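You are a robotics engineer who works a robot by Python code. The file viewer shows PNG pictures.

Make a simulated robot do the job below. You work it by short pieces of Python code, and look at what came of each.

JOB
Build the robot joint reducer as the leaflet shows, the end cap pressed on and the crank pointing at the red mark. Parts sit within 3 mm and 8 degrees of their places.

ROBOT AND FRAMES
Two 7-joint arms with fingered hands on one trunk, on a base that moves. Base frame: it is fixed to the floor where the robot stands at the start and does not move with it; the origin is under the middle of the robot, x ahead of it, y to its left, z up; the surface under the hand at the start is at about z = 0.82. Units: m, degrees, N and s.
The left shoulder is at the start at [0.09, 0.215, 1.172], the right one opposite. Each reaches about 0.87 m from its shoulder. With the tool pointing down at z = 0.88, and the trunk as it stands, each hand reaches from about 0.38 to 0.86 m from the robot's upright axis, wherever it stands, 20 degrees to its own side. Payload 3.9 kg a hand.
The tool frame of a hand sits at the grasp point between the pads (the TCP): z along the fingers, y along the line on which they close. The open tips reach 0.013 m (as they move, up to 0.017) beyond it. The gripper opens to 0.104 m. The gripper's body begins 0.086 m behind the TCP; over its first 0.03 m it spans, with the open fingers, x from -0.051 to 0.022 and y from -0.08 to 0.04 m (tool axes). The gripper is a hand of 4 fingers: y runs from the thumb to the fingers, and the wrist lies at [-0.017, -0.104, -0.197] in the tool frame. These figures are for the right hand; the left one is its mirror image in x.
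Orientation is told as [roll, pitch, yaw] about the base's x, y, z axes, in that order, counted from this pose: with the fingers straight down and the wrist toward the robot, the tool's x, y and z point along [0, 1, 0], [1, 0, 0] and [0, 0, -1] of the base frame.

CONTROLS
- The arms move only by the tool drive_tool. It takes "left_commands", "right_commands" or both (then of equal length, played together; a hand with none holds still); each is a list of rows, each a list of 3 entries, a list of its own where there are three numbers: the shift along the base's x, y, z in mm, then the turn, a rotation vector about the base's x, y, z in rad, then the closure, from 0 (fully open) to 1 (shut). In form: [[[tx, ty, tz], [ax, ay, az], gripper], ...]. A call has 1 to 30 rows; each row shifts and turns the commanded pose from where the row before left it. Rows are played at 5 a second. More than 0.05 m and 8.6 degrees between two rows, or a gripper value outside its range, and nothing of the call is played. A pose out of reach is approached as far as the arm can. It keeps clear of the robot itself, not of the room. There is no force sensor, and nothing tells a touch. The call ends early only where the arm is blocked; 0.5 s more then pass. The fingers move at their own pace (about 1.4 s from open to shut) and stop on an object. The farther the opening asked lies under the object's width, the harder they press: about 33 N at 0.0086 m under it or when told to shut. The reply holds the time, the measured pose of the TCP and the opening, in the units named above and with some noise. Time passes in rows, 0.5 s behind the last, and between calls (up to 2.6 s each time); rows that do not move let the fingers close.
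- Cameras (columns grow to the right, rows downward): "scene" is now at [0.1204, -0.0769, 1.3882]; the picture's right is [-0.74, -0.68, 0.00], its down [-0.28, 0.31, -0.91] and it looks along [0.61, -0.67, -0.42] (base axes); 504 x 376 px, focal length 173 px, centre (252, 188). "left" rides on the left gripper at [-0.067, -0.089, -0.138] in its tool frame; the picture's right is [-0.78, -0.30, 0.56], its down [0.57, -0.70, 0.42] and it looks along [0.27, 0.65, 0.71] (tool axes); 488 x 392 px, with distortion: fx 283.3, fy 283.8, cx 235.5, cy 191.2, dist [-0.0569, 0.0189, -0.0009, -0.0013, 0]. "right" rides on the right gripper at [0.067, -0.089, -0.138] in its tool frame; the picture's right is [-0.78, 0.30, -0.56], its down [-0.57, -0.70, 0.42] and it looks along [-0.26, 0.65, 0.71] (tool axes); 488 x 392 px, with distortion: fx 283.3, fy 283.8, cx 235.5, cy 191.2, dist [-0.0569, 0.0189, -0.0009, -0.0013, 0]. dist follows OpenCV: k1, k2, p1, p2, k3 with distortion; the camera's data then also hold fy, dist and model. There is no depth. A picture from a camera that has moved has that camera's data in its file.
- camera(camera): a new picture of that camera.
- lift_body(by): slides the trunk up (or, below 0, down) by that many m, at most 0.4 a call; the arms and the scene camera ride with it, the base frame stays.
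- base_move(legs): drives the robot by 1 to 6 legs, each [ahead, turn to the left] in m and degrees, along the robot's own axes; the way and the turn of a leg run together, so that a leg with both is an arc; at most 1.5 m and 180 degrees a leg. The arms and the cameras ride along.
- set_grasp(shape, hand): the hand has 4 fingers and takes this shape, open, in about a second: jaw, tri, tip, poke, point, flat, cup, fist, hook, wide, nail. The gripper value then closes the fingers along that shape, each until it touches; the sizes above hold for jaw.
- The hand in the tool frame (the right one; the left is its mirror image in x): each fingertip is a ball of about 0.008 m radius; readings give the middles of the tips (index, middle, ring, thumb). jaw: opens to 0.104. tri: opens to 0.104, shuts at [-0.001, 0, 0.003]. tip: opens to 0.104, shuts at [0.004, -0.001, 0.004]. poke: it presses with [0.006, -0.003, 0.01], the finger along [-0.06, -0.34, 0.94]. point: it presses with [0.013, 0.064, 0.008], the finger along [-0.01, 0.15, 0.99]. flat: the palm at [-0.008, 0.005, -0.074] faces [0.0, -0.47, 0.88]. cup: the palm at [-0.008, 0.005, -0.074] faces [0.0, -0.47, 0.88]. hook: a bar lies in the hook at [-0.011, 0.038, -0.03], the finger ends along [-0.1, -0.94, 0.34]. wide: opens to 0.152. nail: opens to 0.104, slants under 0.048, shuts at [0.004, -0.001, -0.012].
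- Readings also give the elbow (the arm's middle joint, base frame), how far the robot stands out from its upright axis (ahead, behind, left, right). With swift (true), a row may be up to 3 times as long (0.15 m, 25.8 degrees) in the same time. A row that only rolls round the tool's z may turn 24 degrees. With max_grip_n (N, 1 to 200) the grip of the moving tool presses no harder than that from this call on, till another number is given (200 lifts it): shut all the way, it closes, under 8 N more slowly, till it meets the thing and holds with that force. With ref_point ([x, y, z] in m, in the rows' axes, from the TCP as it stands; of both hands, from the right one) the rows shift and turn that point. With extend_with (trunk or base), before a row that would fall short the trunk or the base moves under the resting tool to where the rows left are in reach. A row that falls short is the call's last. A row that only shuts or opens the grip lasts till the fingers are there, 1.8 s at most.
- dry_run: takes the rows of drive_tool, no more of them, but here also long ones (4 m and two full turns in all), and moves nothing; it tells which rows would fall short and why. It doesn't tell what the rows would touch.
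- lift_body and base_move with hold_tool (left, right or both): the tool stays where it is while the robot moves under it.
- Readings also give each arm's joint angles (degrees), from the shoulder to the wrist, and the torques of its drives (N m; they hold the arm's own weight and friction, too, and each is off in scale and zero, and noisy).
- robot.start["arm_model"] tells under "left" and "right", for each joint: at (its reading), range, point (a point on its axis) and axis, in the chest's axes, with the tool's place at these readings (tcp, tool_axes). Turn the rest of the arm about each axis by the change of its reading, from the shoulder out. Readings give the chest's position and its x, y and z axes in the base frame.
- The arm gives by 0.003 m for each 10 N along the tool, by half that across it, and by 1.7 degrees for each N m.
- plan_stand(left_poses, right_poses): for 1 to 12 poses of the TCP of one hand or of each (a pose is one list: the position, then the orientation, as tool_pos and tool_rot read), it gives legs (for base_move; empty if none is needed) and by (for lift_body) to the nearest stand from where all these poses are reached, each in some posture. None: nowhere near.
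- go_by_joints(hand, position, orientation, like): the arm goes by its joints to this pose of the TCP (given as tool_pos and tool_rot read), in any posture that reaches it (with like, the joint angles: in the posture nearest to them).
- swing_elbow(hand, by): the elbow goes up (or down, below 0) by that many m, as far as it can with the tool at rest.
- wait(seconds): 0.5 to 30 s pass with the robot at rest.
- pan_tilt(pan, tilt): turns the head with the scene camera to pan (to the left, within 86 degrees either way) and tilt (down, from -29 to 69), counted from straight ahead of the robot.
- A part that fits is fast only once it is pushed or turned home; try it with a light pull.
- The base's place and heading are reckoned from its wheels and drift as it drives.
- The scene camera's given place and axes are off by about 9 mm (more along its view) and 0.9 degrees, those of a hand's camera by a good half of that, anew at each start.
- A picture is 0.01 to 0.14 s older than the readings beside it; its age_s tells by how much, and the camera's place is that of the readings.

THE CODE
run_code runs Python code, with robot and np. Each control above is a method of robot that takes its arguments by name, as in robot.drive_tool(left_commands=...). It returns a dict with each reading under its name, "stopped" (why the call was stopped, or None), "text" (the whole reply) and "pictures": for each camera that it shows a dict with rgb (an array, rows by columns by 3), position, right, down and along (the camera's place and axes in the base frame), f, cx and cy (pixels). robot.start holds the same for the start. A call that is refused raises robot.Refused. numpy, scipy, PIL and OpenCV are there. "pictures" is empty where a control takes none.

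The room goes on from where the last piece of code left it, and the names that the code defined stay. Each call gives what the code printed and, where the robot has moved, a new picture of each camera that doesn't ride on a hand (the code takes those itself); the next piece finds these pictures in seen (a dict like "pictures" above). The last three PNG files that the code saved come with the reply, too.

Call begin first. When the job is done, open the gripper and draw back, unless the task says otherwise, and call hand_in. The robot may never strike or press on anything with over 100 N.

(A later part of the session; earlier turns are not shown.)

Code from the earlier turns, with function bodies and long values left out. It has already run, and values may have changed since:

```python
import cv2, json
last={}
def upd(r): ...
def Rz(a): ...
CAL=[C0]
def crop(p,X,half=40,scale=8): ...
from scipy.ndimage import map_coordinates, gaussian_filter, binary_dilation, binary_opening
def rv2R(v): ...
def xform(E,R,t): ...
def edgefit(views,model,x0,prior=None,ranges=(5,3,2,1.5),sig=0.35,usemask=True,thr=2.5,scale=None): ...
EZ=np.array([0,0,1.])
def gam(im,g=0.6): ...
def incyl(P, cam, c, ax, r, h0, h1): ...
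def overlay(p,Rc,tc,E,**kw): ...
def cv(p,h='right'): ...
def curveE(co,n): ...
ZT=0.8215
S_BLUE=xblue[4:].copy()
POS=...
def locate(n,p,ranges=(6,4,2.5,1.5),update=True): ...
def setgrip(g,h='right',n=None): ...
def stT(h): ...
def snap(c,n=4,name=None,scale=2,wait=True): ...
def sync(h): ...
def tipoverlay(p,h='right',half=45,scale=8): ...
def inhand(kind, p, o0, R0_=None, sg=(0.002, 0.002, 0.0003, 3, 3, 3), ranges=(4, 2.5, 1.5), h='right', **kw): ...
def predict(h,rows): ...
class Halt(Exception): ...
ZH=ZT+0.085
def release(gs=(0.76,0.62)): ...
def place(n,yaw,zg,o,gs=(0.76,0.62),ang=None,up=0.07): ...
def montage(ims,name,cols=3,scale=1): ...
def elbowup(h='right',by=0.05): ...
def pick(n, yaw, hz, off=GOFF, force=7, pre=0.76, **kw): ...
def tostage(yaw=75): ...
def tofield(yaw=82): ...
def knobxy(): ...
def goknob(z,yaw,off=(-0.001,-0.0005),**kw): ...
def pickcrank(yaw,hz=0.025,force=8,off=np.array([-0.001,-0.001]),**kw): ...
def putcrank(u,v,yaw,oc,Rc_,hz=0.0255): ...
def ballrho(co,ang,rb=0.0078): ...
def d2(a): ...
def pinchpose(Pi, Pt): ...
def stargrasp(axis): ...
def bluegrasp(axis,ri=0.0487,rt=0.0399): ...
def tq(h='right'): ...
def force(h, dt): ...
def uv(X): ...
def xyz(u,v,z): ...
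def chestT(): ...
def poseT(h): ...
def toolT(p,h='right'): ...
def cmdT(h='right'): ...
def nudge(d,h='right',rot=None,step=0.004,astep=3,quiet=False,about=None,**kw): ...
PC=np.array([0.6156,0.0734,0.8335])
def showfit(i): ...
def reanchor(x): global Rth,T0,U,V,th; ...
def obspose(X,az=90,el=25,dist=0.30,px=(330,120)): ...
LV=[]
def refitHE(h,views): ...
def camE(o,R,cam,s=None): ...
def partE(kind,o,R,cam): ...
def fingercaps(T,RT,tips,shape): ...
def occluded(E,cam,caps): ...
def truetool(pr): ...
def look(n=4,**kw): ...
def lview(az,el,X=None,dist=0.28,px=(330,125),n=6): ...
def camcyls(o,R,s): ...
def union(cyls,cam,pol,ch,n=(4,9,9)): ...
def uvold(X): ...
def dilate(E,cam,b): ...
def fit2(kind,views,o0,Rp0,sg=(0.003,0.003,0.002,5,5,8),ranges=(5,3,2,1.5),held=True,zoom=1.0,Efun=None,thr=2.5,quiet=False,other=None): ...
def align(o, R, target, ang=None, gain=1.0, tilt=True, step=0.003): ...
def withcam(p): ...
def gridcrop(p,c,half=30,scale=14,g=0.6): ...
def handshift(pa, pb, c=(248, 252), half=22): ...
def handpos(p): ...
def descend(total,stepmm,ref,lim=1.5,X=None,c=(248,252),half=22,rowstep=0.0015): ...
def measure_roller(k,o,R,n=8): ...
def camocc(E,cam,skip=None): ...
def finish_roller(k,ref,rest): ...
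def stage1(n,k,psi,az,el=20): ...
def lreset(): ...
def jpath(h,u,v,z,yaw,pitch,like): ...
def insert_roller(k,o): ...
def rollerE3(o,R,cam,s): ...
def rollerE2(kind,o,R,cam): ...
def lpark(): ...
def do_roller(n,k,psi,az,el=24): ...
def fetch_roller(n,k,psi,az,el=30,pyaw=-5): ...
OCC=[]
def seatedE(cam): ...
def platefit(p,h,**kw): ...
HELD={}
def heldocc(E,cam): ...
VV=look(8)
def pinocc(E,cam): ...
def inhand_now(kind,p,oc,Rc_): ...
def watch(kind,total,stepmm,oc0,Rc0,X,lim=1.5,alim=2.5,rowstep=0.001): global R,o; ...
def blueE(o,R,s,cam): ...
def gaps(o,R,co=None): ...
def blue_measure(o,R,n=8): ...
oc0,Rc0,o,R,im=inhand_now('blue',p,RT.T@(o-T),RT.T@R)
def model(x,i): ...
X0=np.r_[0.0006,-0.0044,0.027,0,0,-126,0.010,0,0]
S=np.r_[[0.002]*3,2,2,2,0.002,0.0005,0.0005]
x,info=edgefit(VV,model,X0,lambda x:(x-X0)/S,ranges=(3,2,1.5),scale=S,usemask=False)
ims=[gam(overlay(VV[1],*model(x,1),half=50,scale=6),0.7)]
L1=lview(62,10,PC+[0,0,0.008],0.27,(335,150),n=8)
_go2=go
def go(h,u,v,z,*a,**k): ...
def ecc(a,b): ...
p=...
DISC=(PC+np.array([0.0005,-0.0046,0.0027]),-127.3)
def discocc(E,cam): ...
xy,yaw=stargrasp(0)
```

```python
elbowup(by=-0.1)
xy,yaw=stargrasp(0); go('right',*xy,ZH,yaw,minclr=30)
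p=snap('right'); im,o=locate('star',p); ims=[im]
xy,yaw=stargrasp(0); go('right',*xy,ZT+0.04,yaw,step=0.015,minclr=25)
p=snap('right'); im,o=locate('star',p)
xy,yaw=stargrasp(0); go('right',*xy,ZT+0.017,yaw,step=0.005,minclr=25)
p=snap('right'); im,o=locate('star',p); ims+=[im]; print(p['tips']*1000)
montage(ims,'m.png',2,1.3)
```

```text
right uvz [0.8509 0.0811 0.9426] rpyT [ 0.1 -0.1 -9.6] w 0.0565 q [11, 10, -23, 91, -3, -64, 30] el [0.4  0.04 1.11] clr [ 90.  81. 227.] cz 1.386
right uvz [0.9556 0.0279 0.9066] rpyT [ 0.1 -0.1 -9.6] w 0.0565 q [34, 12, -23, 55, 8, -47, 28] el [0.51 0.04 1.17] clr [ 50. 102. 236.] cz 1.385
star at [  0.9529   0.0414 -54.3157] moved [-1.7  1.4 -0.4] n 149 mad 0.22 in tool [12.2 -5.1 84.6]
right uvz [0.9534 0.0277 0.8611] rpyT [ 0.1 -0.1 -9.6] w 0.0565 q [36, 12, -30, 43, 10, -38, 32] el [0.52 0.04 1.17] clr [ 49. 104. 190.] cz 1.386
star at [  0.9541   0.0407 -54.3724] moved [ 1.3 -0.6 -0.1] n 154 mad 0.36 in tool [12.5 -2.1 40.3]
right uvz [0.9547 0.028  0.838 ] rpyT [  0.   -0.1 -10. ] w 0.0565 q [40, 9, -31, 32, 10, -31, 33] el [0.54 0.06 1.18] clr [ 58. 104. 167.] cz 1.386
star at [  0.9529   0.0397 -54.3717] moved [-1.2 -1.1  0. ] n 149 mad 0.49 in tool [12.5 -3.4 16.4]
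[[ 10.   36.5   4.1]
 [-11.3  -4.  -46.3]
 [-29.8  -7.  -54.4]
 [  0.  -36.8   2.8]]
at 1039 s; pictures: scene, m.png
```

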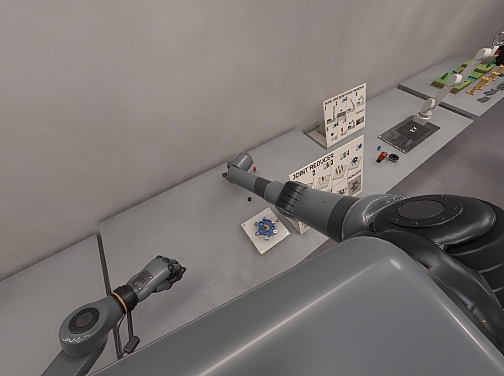

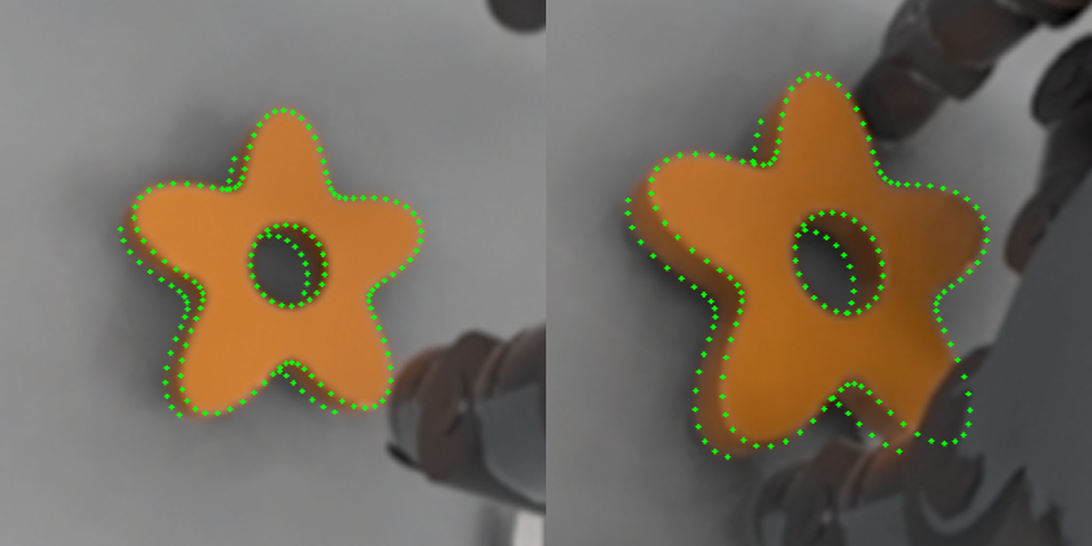

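```python
import inspect,time
print(o*1000,last['right_shape'])
T,RT=toolT(p); Rin=RT.T@Rz(POS['star'][2]); o_in=o.copy()
setgrip(0.56); setgrip(1.0,n=8); upd(robot.wait(seconds=0.8)); print(last['right_gripper_width'])
nudge([0,0,0.015],step=0.005,quiet=True)
p=snap('right',name='r.png'); oc,Rc_,im=inhand('star',p,o_in,Rin,sg=(0.003,0.003,0.002,5,5,5),ranges=(6,4,2.5,1.5))
print(last['right_gripper_width'],(cmdT()[1]@Rc_).round(3)); montage([im],'m.png'); stT('right')
```

```text
[12.5262 -3.4079 16.3787] tip
0.0332
 in hand [13.2 -2.7 19.2] rot [-1.4 -1.3 -0.9] sd [0.2 0.3 0.4 0.3 0.3 0.2] n 122 mad 0.41
0.0333 [[ 0.595  0.803 -0.019]
 [-0.803  0.596  0.027]
 [ 0.033 -0.     0.999]]
right uvz [0.9551 0.0285 0.8534] rpyT [  0.1  -0.1 -10. ] w 0.0333 q [37, 10, -30, 39, 9, -36, 33] el [0.53 0.05 1.17] clr [ 53. 103. 183.] cz 1.386
at 1044 s; pictures: scene, r.png, m.png
```

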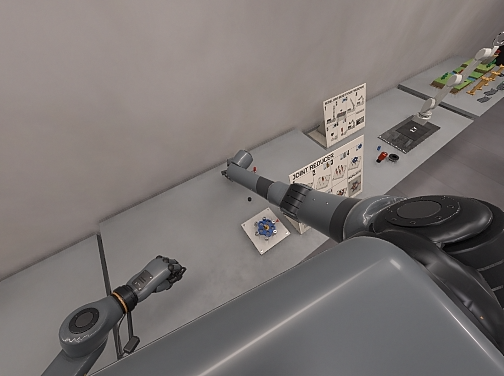

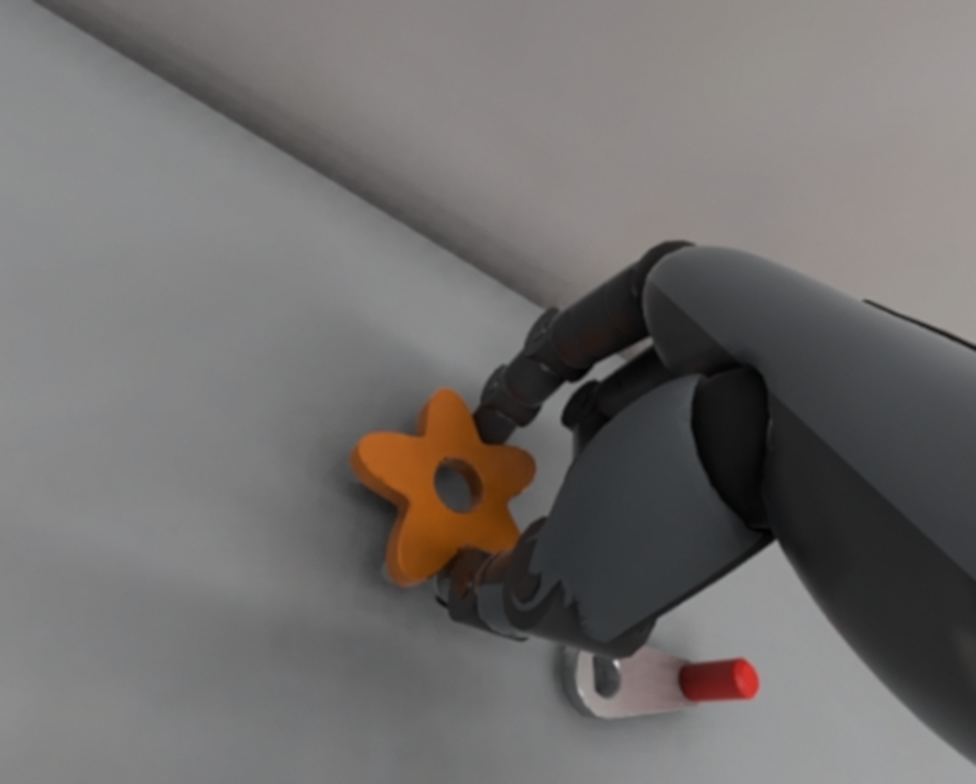

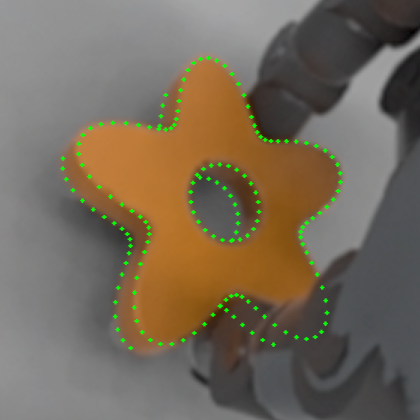

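```python
print({k:v for k,v in last.items() if 'tip' in k and 'right' in k})
nudge([0,0,0.03],step=0.008,quiet=True); nudge([0,0,0.045],step=0.015,quiet=True)
go('right',0.85,0.08,0.93,-10,step=0.025,quiet=True); stT('right')
Tt=PC+np.array([0.0001,-0.0003,0.060])-cmdT()[1]@oc
print(Tt)
go('right',0.72,0.09,0.93,-11,step=0.025,quiet=True); stT('right')
go('right',Tt[0],Tt[1],0.925,-11,step=0.02,quiet=True); stT('right')
p=snap('right',name='r.png'); oc1,Rc1,im=inhand('star',p,oc,Rc_,sg=(0.003,0.003,0.002,5,5,5),ranges=(4,2.5,1.5)); montage([im],'m.png')
```

```text
{'right_fingertips': [[0.0091, 0.0225, 0.0042], [-0.011, -0.0051, -0.0544], [-0.0296, -0.0057, -0.0606], [0.0003, -0.0257, 0.0033]]}
right uvz [0.8506 0.0794 0.9302] rpyT [  0.1  -0.1 -10.2] w 0.0345 q [12, 16, -29, 90, -1, -62, 37] el [0.4  0.02 1.12] clr [ 78. 100. 227.] cz 1.386
[0.6161 0.0596 0.9127]
right uvz [0.7198 0.0895 0.9294] rpyT [ -0.   -0.3 -10.5] w 0.0337 q [-10, 22, -32, 114, -10, -63, 40] el [0.28 0.01 1.11] clr [ 96.  94. 222.] cz 1.386
right uvz [0.6153 0.0593 0.9252] rpyT [  0.1  -0.4 -10.6] w 0.0337 q [-31, 29, -29, 127, -13, -54, 39] el [0.17 0.   1.16] clr [ 59.  87. 249.] cz 1.385
 in hand [12.4 -1.6 20.7] rot [-0.5 -1.9  0.2] sd [0.2 0.3 0.4 0.4 0.4 0.2] n 112 mad 0.46
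at 1051 s; pictures: scene, r.png, m.png
```

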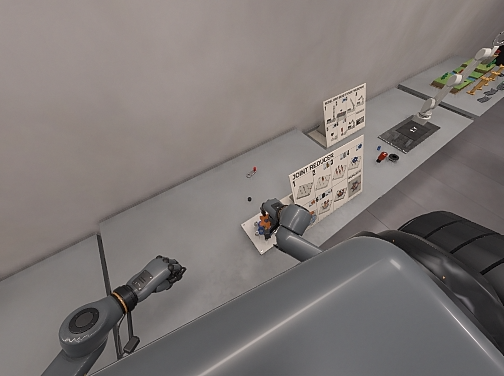

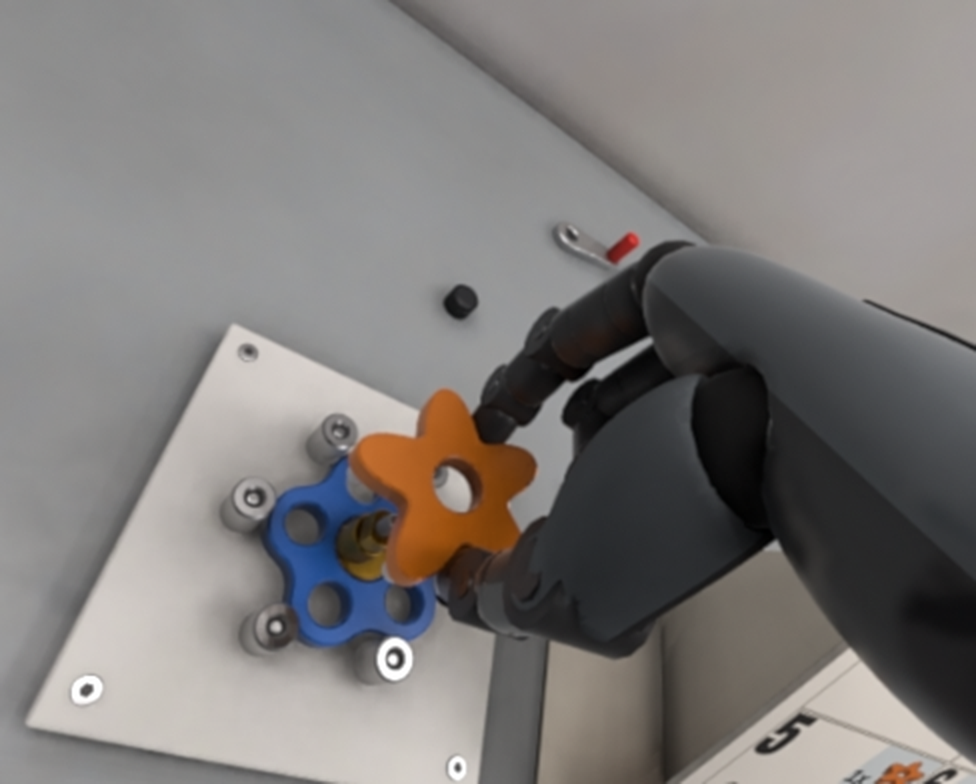

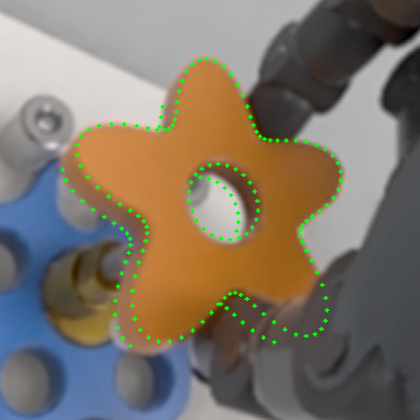

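```python
HELD.clear()
pl=lview(90,18,X=PC+[0,0,0.045],dist=0.26); stT('left')
V=look()
T,RT=truetool(V[0]); o,R,ims=fit2('star',V,T+RT@oc,RT@Rc_,ranges=(6,4,2.5,1.5))
oc=RT.T@(o-T); Rc_=RT.T@R; print('in hand',oc*1000)
montage(ims+[gam(crop(cv(V[1],'left'),PC+[0,0,0.045],80,3.5)[0],0.7)],'m.png')
```

```text
plate n 242 mad 0.22 d [ 0.4 -0.   2.1] [ 0.22  0.19 -0.01] sd [0.04 0.17 0.08]
left uvz [0.7006 0.1806 0.8807] rpyT [ -0.3 -30.  -82.6] w 0.0001 q [8, 21, -45, 73, -72, 32, 80] el [0.47 0.61 1.11] clr [219. 115. 132.] cz 1.385
 plate n 295 mad 0.24 d [0.9 0.7 1.2] [0.29 0.45 0.04] sd [0.04 0.04 0.11]
 plate n 240 mad 0.23 d [0.3 0.2 2.1] [ 0.25  0.25 -0.  ] sd [0.04 0.17 0.08]
  star rel plate mm [ 0.14 -0.68 73.9 ] tilt [-0.5  3.6] ang -54.0 n [124, 139] mad 0.28 sd [0.3  0.27 0.33 0.15 0.13 0.12] nuis [-0.2  0.1  0.9 -0.4 -0.6 -0.5 -3.   0. ]
in hand [13.3386 -3.4502 18.273 ]
Traceback (most recent call last):
  File "code125", line 6, in <module>
    montage(ims+[gam(crop(cv(V[1],'left'),PC+[0,0,0.045],80,3.5)[0],0.7)],'m.png')
                     ~~~~^^^^^^^^^^^^^^^^^^^^^^^^^^^^^^^^^^^^^^^
  File "code25", line 19, in crop
    return cv2.warpAffine(p['rgb'],M,(2*half*scale,2*half*scale),flags=cv2.INTER_CUBIC),M
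           ~~~~~~~~~~~~~~^^^^^^^^^^^^^^^^^^^^^^^^^^^^^^^^^^^^^^^^^^^^^^^^^^^^^^^^^^^^^^
cv2.error: OpenCV(4.12.0) :-1: error: (-5:Bad argument) in function 'warpAffine'
> Overload resolution failed:
>  - Can't parse 'dsize'. Sequence item with index 0 has a wrong type
>  - Can't parse 'dsize'. Sequence item with index 0 has a wrong type
at 1055 s; pictures: scene
```

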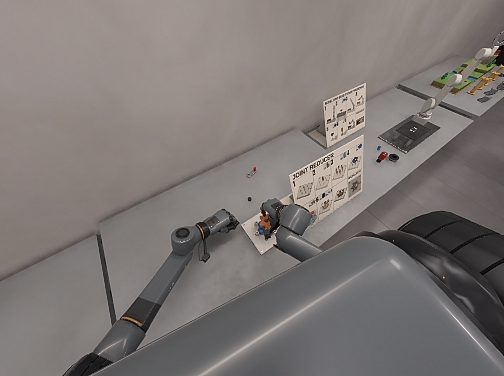

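```python
montage(ims+[gam(crop(cv(V[1],'left'),PC+[0,0,0.055],80,4)[0],0.7)],'m.png')
```

```text
at 1055 s; pictures: m.png
```

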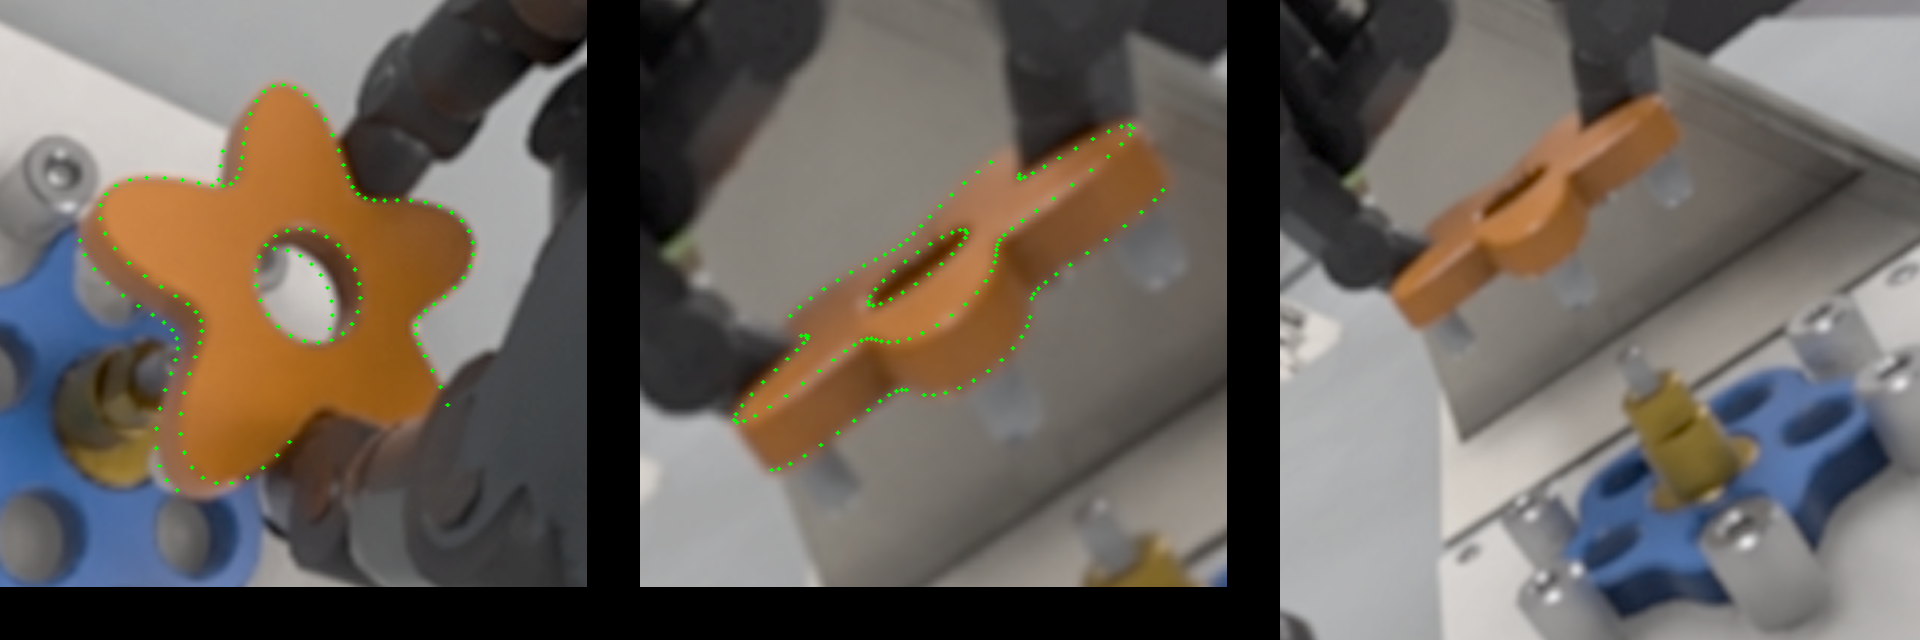

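```python
TG=lambda z:PC+np.array([0.0001,-0.0003,z/1000])
o,R=align(o,R,TG(44),-55.3); stT('right')
V=look(); o,R,ims=fit2('star',V,o,R,other=pinocc)
T,RT=truetool(V[0]); print('in hand',RT.T@(o-T)*1000)
montage(ims+[gam(crop(cv(V[1],'left'),PC+[0,0,0.04],80,4)[0],0.7)],'m.png')
```

```text
moved [ -0.04   0.38 -29.9 ] rot [ 3.6  0.5 -1.3] tool rpy [  3.4   1.2 -12.3]
right uvz [0.6164 0.059  0.8939] rpyT [  3.7   1.  -12. ] w 0.0344 q [-30, 28, -28, 121, -10, -50, 40] el [0.17 0.   1.15] clr [ 57. 104. 224.] cz 1.385
 plate n 276 mad 0.24 d [ 0.8 -0.8  0.5] [0.18 0.43 0.06] sd [0.04 0.03 0.1 ]
 plate n 237 mad 0.25 d [-0.  -0.7  1.2] [ 0.25  0.24 -0.02] sd [0.04 0.17 0.08]
  star rel plate mm [ 1.48 -0.33 43.32] tilt [ 1. -0.] ang -55.7 n [119, 124] mad 0.3 sd [0.29 0.27 0.34 0.17 0.14 0.12] nuis [-0.1  0.1  0.6 -0.3 -0.4 -0.4 -1.7  0. ]
in hand [13.3034 -3.0831 18.5474]
at 1058 s; pictures: scene, m.png
```

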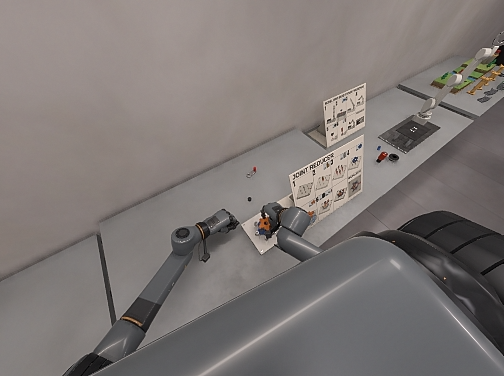

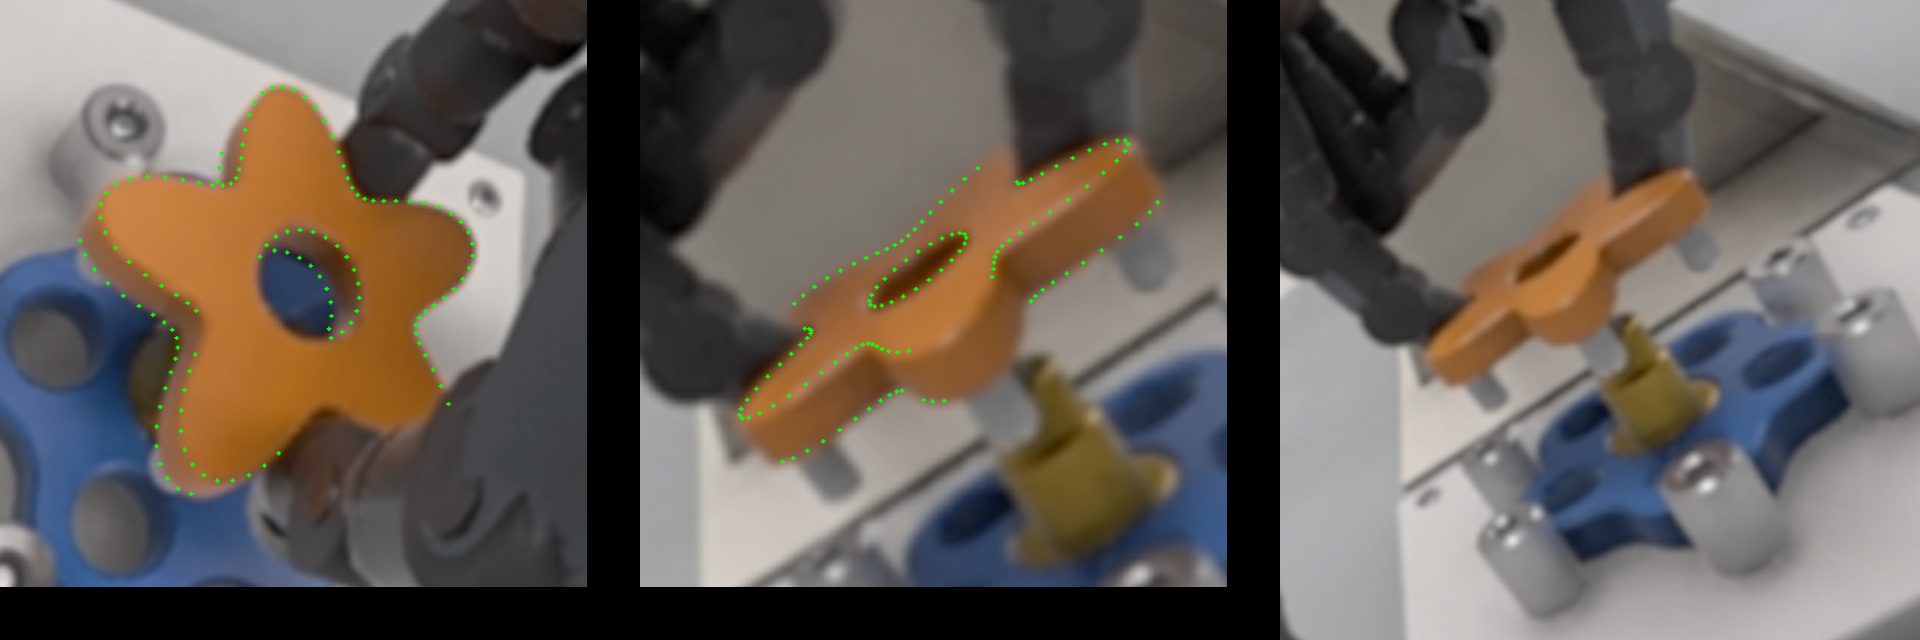

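```python
o,R=align(o,R,TG(31),-55.3,gain=0.9)
V=look(); o,R,ims=fit2('star',V,o,R,other=pinocc)
T,RT=truetool(V[0]); print('in hand',RT.T@(o-T)*1000)
montage(ims+[gam(crop(cv(V[1],'left'),PC+[0,0,0.035],80,4)[0],0.7)],'m.png')
```

```text
moved [ -1.24   0.03 -11.09] rot [-0.  -0.9  0.4] tool rpy [  3.6   0.3 -11.9]
 plate n 257 mad 0.27 d [ 1.4 -1.2  0.5] [0.08 0.3  0.08] sd [0.04 0.03 0.09]
 plate n 246 mad 0.21 d [ 0.  -0.2  0.7] [ 0.16  0.2  -0.02] sd [0.04 0.16 0.08]
  star rel plate mm [ 0.18 -0.82 32.07] tilt [0.7 0.2] ang -55.8 n [121, 128] mad 0.3 sd [0.29 0.27 0.33 0.17 0.14 0.11] nuis [-0.1  0.1  0.8 -0.3 -0.3 -0.5 -2.4  0. ]
in hand [13.3061 -3.2612 18.2736]
at 1060 s; pictures: scene, m.png
```

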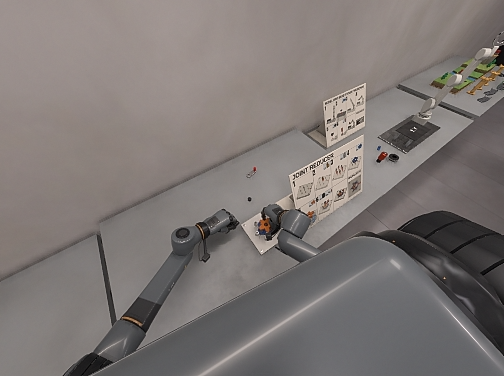

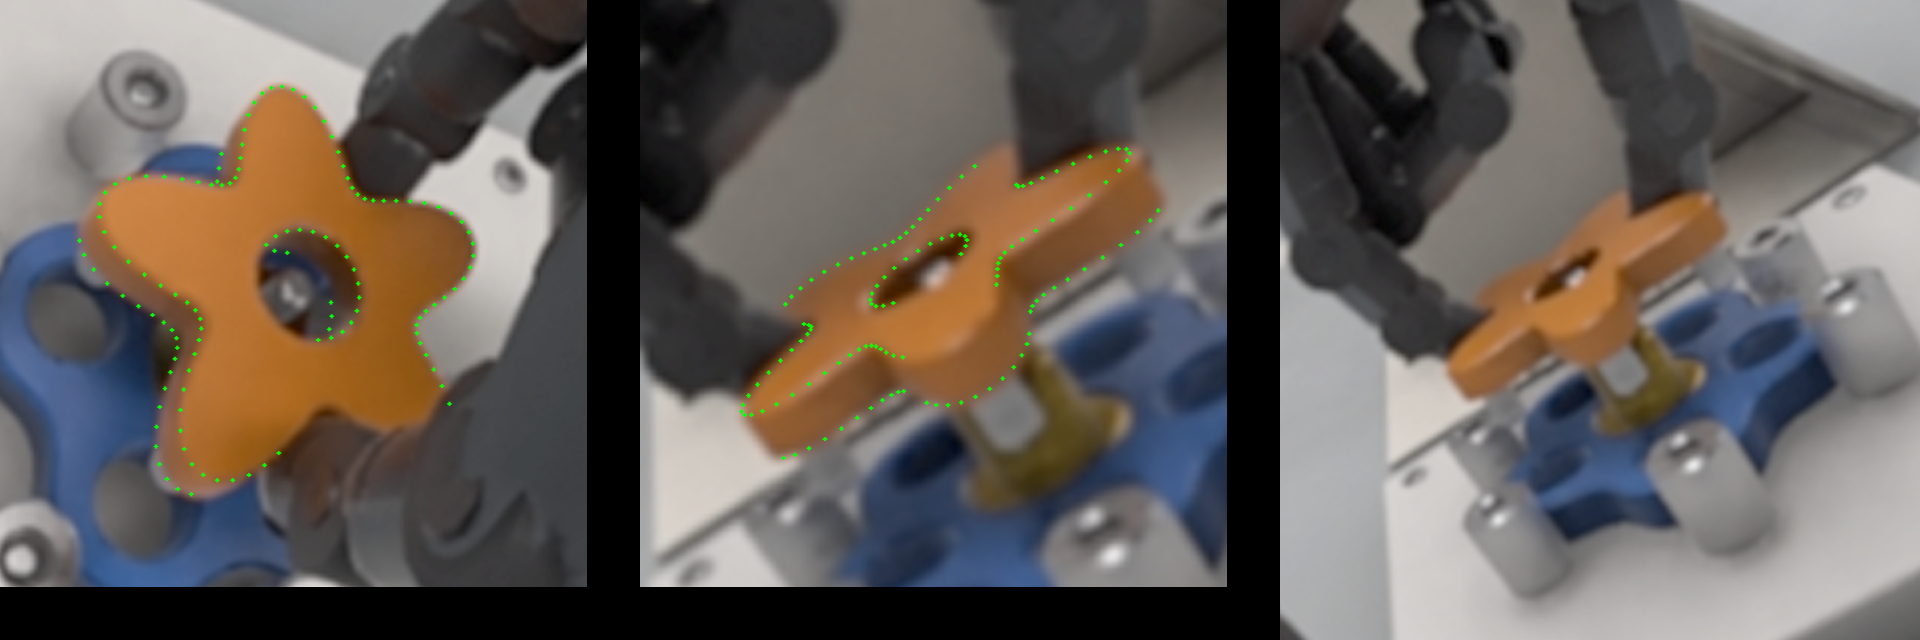

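```python
o,R=align(o,R,TG(31),-55.3,gain=1.0)
p=snap('right'); print(handpos(p)); T,RT=truetool(p)
oc0,Rc0,o,R,im=inhand_now('star',p,np.array([0.0133,-0.0032,0.0183]),RT.T@R); print(oc0*1000,(o-PC)*1000)
ims,ok=watch('star',10,2.5,oc0,Rc0,PC+[0,0,0.03]); montage(ims,'m.png')
```

```text
moved [-0.08  0.52 -1.07] rot [ 0.2 -0.7  0.5] tool rpy [  3.9  -0.3 -11.4]
[ -0.  -15.1  48.2]
[13.789  -4.1209 16.8483] [-1.143   0.4134 32.4057]
hand [  0.3 -15.   45.7] part [-1.   0.5 30.2] slip [-0.  -0.2 -0.3] [ 0.2 -0.3  0.2] F [ 1.7 -0.2 -0.5] 0.0349
hand [ -0.5 -14.6  43. ] part [-2.2  0.9 27.9] slip [-0.1 -0.6 -0.7] [-0.4 -0.4 -0.6] F [ 2.2  0.1 -1.5] 0.0339
hand [ -0.1 -14.4  40.6] part [-1.8  1.  25.5] slip [-0.2 -0.6 -0.8] [-0.3 -0.6 -0.4] F [ 4.1  0.6 -3.8] 0.0339
hand [  0.3 -14.7  38.3] part [-0.4 -0.1 21.4] slip [-0.8  0.5  1.1] [-0.4 -0.3 -0.5] F [ 0.9 -0.2 -0.1] 0.0339
at 1067 s; pictures: scene, m.png
```

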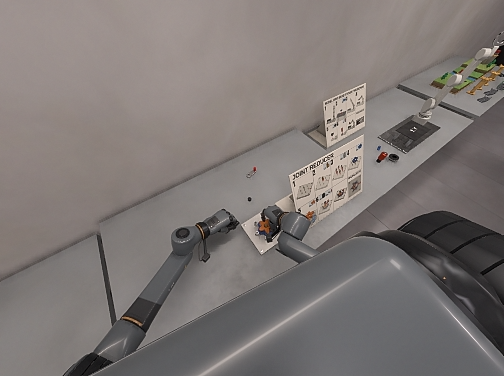

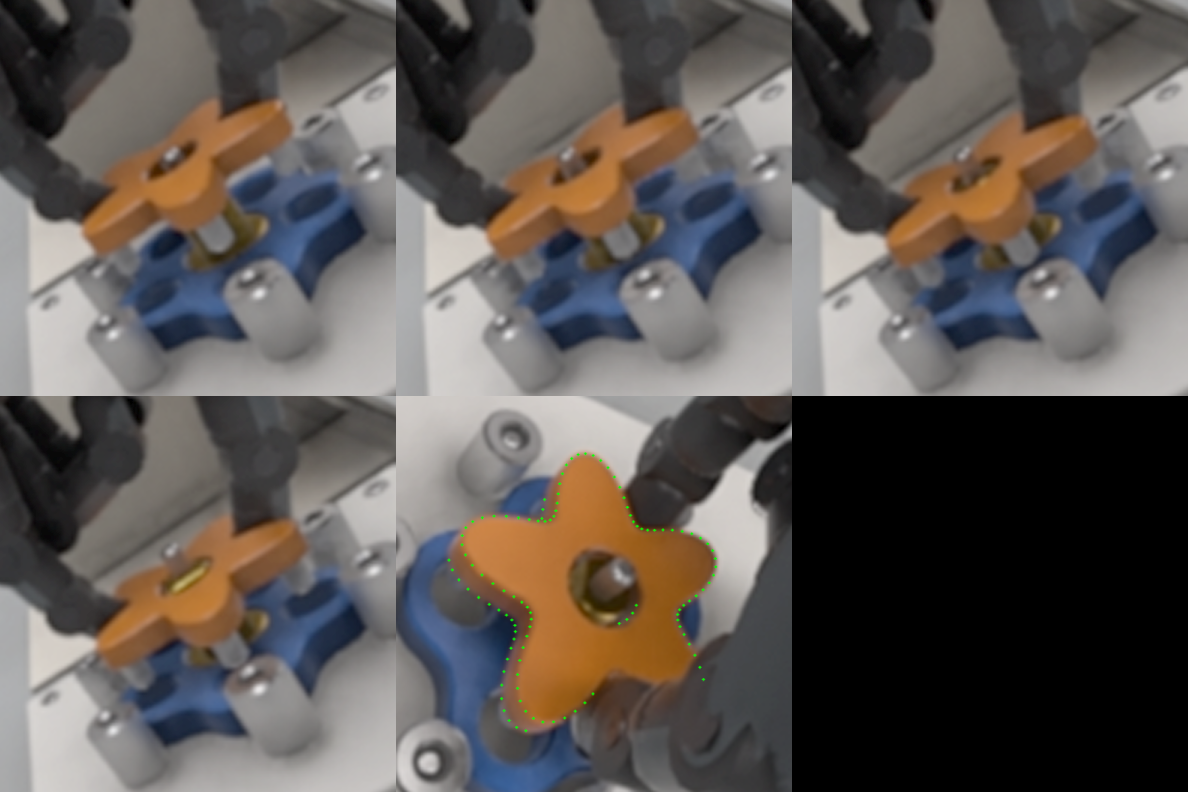

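```python
def meas(kind='star',other=None,**kw):
    global o,R,V,oc,Rc_
    V=look(); T,RT=truetool(V[0]); o,R,ims=fit2(kind,V,T+RT@oc,RT@Rc_,other=other,**kw)
    oc=RT.T@(o-T); Rc_=RT.T@R; print('   hand',((T-PC)*1000).round(1),'in hand',(oc*1000).round(1),'cmd',((cmdT()[0]-PC)*1000).round(1))
    return ims
oc=np.array([0.0133,-0.0032,0.0183]); Rc_=Rc0
ims=meas('star',pinocc)
montage(ims+[gam(crop(cv(V[1],'left'),PC+[0,0,0.025],70,4)[0],0.7)],'m.png')
```

```text
plate n 255 mad 0.29 d [ 0.7 -1.1 -0.3] [-0.07  0.22 -0.03] sd [0.05 0.03 0.08]
 plate n 241 mad 0.25 d [-0.  -0.2  0.7] [ 0.1   0.12 -0.03] sd [0.04 0.17 0.08]
  star rel plate mm [ 0.55 -0.64 19.8 ] tilt [-0.8  0.2] ang -54.7 n [103, 111] mad 0.23 sd [0.3  0.28 0.36 0.2  0.16 0.11] nuis [-0.  -0.   0.1  0.   0.  -0.1 -0.7  0.4]
   hand [  0.4 -14.7  38.3] in hand [12.5 -2.6 19.5] cmd [ -1.5 -14.1  38.5]
at 1068 s; pictures: scene, m.png
```

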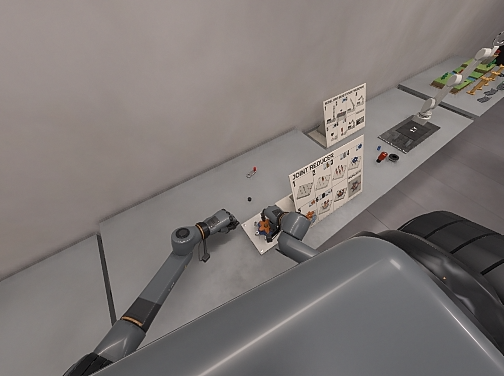

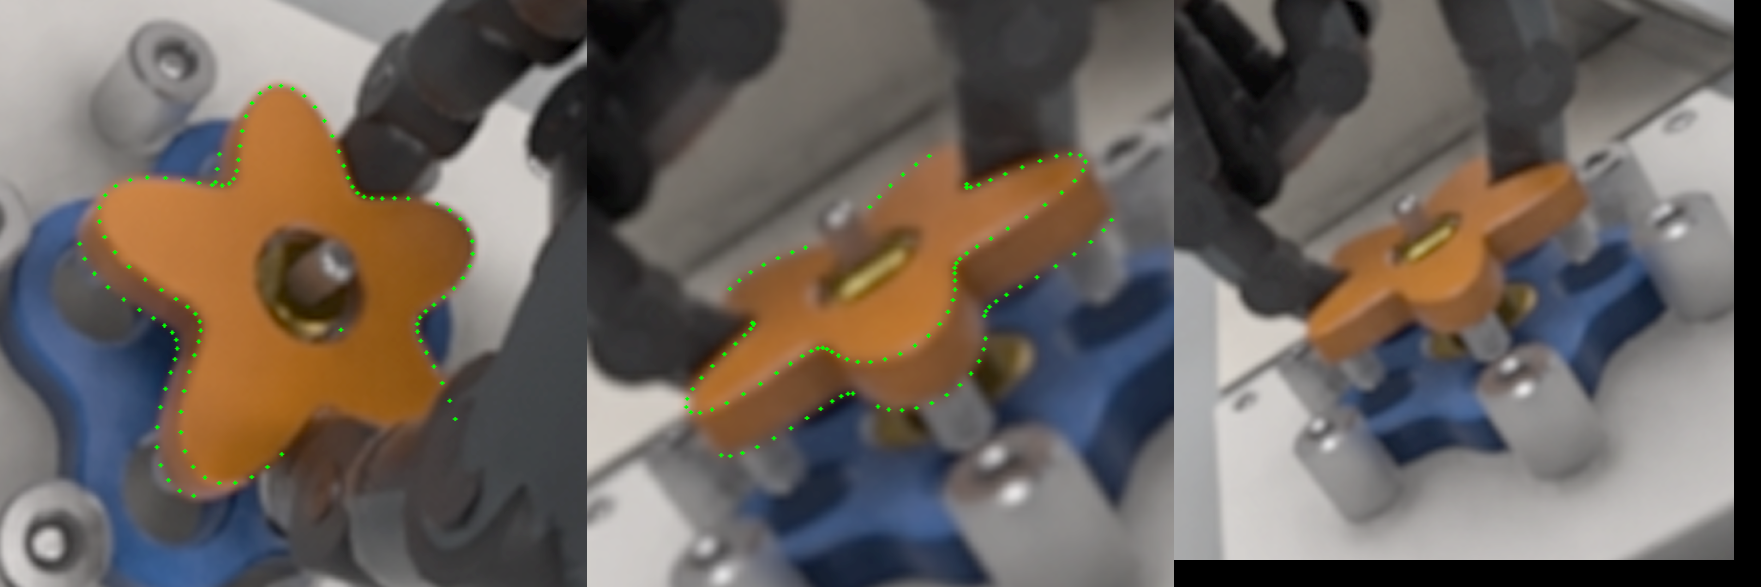

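```python
def stepdown(kind,n,mm,X,other=None,tl=2.5,first=(0,0),half=66):
    out=[]; t0=tq(); oc_0=oc.copy(); Rc_0=Rc_.copy()
    for i in range(n):
        d=np.r_[np.array(first)/1000 if i==0 else [0,0],-mm/1000]
        nudge(d,step=0.001,quiet=True); ims=meas(kind,other)
        a=np.degrees(cv2.Rodrigues(Rc_@Rc_0.T)[0][:,0]); print('   rot in hand',a.round(1),'F',force('right',tq()-t0).round(1),last['right_gripper_width'])
        out.append(gam(crop(cv(V[1],'left'),X,half,3)[0],0.7))
        if np.linalg.norm(a)>tl or np.linalg.norm(oc-oc_0)>0.0028: print('STOP'); break
    return out+[cv2.resize(i,(half*6,half*6),interpolation=cv2.INTER_AREA) for i in ims]
_sf=showfit; showfit=lambda *a,**k:None
ims=stepdown('star',3,2,PC+[0,0,0.025],pinocc,first=(-0.3,0.3)); montage(ims,'m.png')
```

```text
star rel plate mm [ 0.8  -0.16 18.85] tilt [-0.  -0.5] ang -55.9 n [106, 109] mad 0.24 sd [0.29 0.28 0.36 0.19 0.16 0.11] nuis [-0.  -0.   0.1  0.   0.1 -0.1  0.2  0.3]
   hand [  0.4 -14.8  37.2] in hand [13.1 -2.5 19.4] cmd [ -1.8 -13.8  36.5]
   rot in hand [0.8 0.6 1.3] F [ 1.3  0.6 -0.9] 0.0349
  star rel plate mm [ 0.38  0.3  16.58] tilt [-0.9 -1.9] ang -55.6 n [106, 103] mad 0.23 sd [0.29 0.28 0.36 0.2  0.14 0.12] nuis [-0.   0.   0.1  0.  -0.1 -0.  -0.9  0.2]
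   hand [  0.4 -14.7  34.7] in hand [13.4 -3.  19.2] cmd [ -1.8 -13.8  34.5]
   rot in hand [0.2 2.  0.9] F [-0.6  0.5  0.1] 0.0337
  star rel plate mm [ 0.24  0.3  14.64] tilt [-1.1 -1.3] ang -55.5 n [106, 102] mad 0.24 sd [0.29 0.28 0.36 0.2  0.15 0.12] nuis [-0.   0.   0.2  0.  -0.  -0.1 -1.   0.2]
   hand [  0.2 -14.6  32.8] in hand [13.3 -3.  19.2] cmd [ -1.8 -13.8  32.5]
   rot in hand [-0.   1.7  0.8] F [-0.5  0.7  0.1] 0.0337
at 1072 s; pictures: scene, m.png
```

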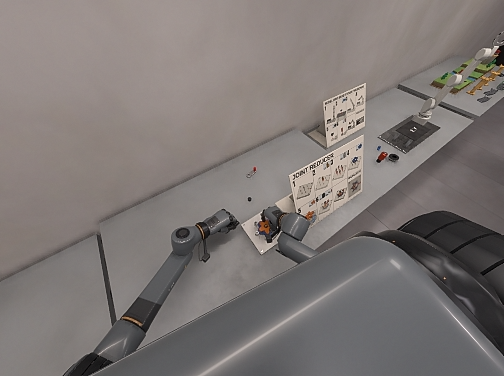

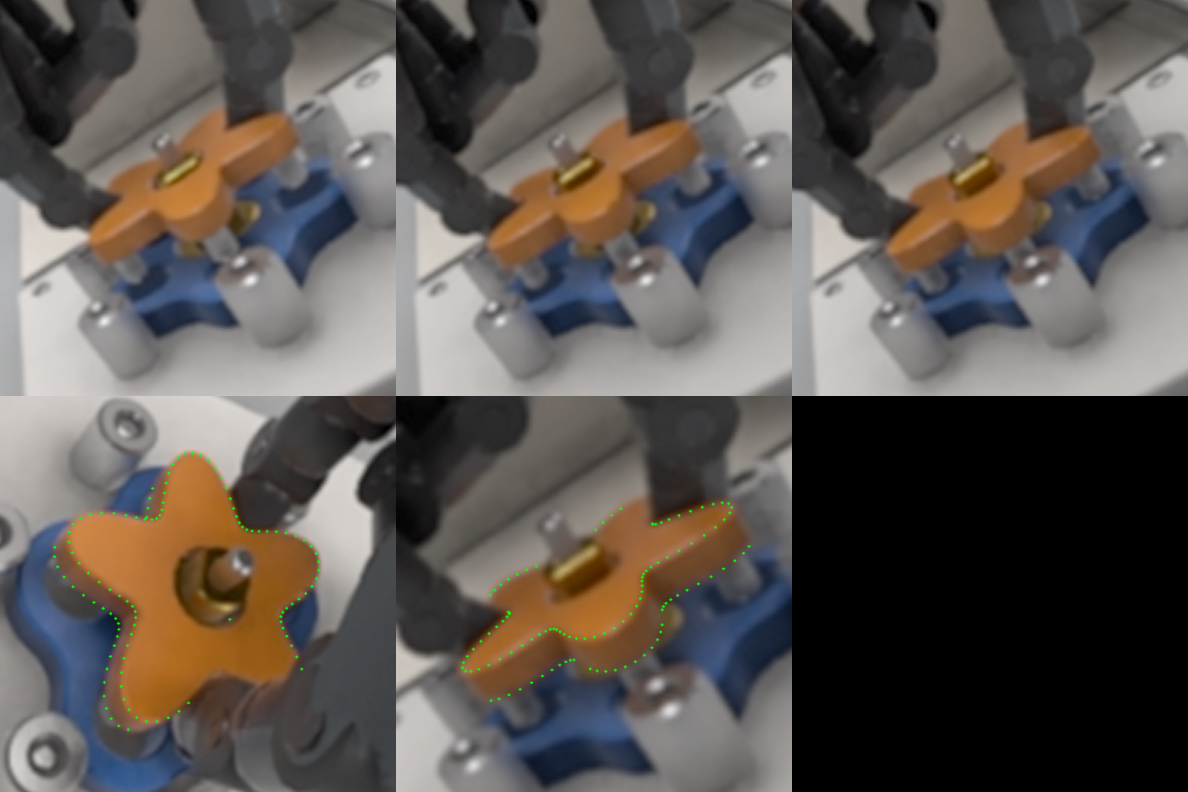

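```python
ax=np.cross(R[:,2],EZ); nudge([0,-0.0002,0],rot=np.degrees(ax)*0.7,about=o+[0,0,0.012],step=0.001,astep=1,quiet=True)
ims=stepdown('star',3,2,PC+[0,0,0.022],pinocc); montage(ims,'m.png')
```

```text
star rel plate mm [ 0.26 -0.26 11.67] tilt [-0.2 -0.3] ang -55.2 n [105, 104] mad 0.23 sd [0.29 0.29 0.36 0.21 0.16 0.12] nuis [-0.  -0.   0.2  0.  -0.  -0.1 -0.7  0.3]
   hand [  0.2 -14.6  30.5] in hand [13.1 -2.6 19.5] cmd [ -1.7 -13.9  30.8]
   rot in hand [ 0.  -0.2 -0.2] F [ 1.2 -0.7 -1.5] 0.0337
  star rel plate mm [ 0.15 -0.78  9.43] tilt [-1.3  2.5] ang -54.9 n [97, 102] mad 0.24 sd [0.29 0.29 0.37 0.24 0.16 0.12] nuis [-0.   0.   0.2  0.  -0.1 -0.2 -0.4  0.3]
   hand [  0.3 -14.5  28.7] in hand [12.4 -2.6 20. ] cmd [ -1.7 -13.9  28.8]
   rot in hand [-1.7 -2.8 -0.5] F [ 1.3 -0.3 -3.1] 0.0319
STOP
at 1076 s; pictures: scene, m.png
```

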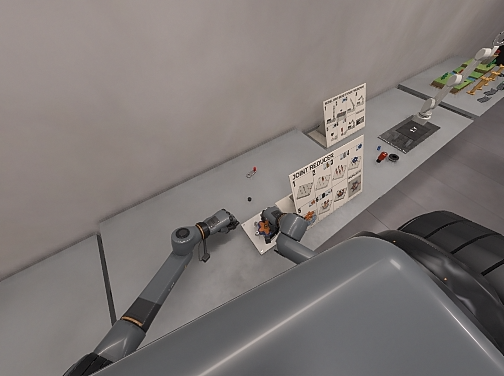

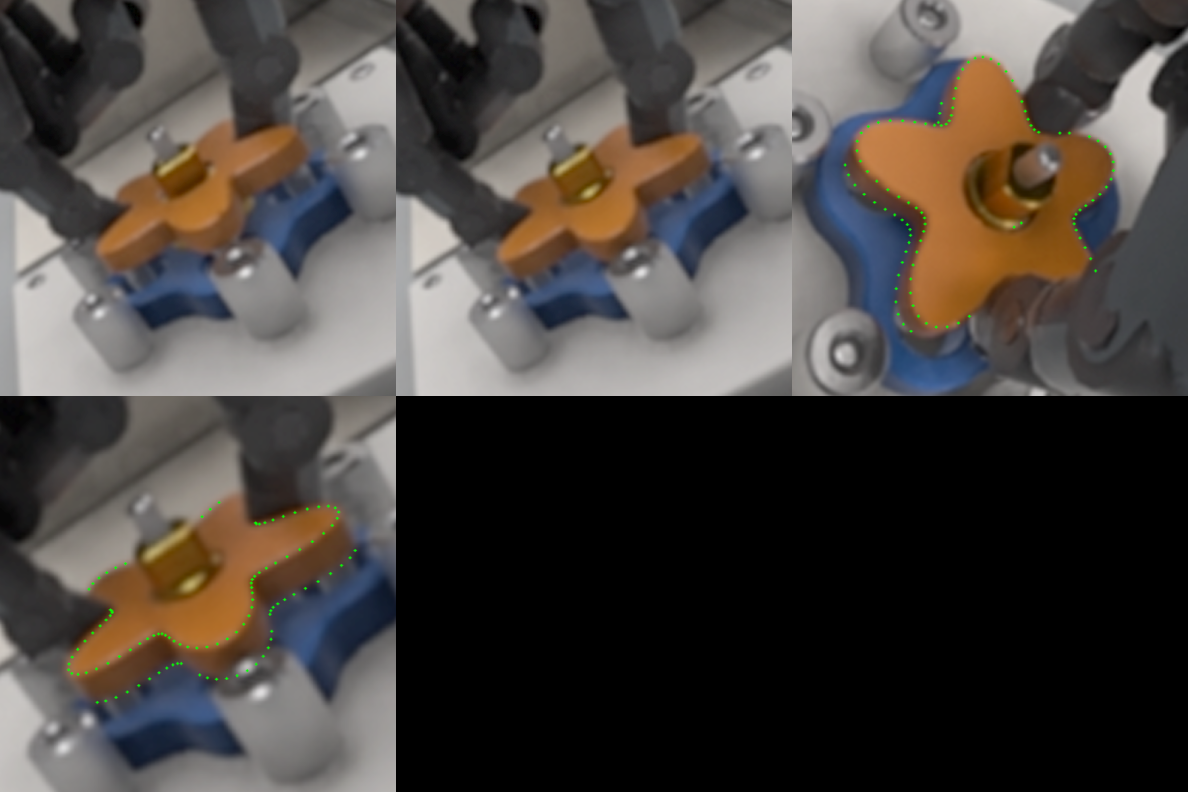

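```python
ims=stepdown('star',1,1,PC+[0,0,0.02],pinocc,first=(0,-0.3)); 
montage(ims+[gam(crop(cv(V[1],'left'),PC+[0,0,0.018],60,7)[0],0.6)],'m.png')
```

```text
star rel plate mm [ 0.14 -0.72  8.42] tilt [-1.4  2.3] ang -54.7 n [95, 104] mad 0.23 sd [0.29 0.29 0.37 0.23 0.15 0.12] nuis [-0.1  0.   0.3  0.  -0.1 -0.2 -0.6  0.2]
   hand [  0.3 -14.4  27.6] in hand [12.3 -2.7 19.9] cmd [ -1.7 -14.2  27.8]
   rot in hand [-0.   0.2 -0.2] F [0.5 0.2 0.6] 0.0319
at 1077 s; pictures: scene
```

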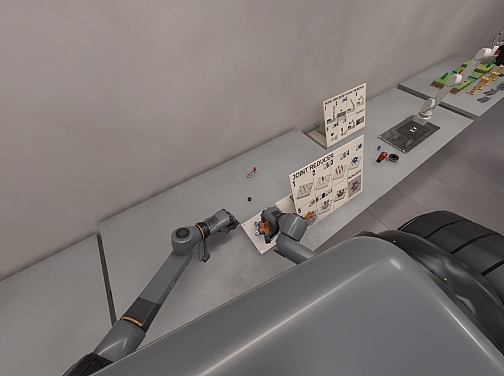

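```python
ax=np.cross(R[:,2],EZ); nudge([0,0.0002,0],rot=np.degrees(ax)*0.7,about=o+[0,0,0.010],step=0.001,astep=1,quiet=True)
ims=stepdown('star',2,1,PC+[0,0,0.02],pinocc)
montage(ims+[gam(crop(cv(V[1],'left'),PC+[0,0,0.018],66,3)[0],0.6)],'m2.png')
```

```text
star rel plate mm [ 0.17 -0.66  7.71] tilt [0.2 2.2] ang -54.0 n [97, 95] mad 0.24 sd [0.28 0.28 0.37 0.23 0.15 0.13] nuis [-0.1 -0.   0.3 -0.  -0.  -0.3 -0.1  0.2]
   hand [  0.8 -14.4  27. ] in hand [11.8 -2.9 20.3] cmd [ -1.6 -14.3  26.4]
   rot in hand [ 0.9 -1.4 -0.5] F [-0.4 -1.6  4.9] 0.0304
  star rel plate mm [-0.09 -0.5   7.22] tilt [ 0.6 -0. ] ang -52.6 n [95, 95] mad 0.29 sd [0.28 0.29 0.37 0.22 0.16 0.13] nuis [-0.1 -0.   0.4  0.  -0.  -0.3  0.2  0.1]
   hand [  1.1 -13.3  26.7] in hand [10.8 -3.2 20.5] cmd [ -1.6 -14.3  25.4]
   rot in hand [ 1.9  0.6 -2. ] F [-0.2  0.7  5.7] 0.0255
STOP
at 1081 s; pictures: scene, m2.png
```

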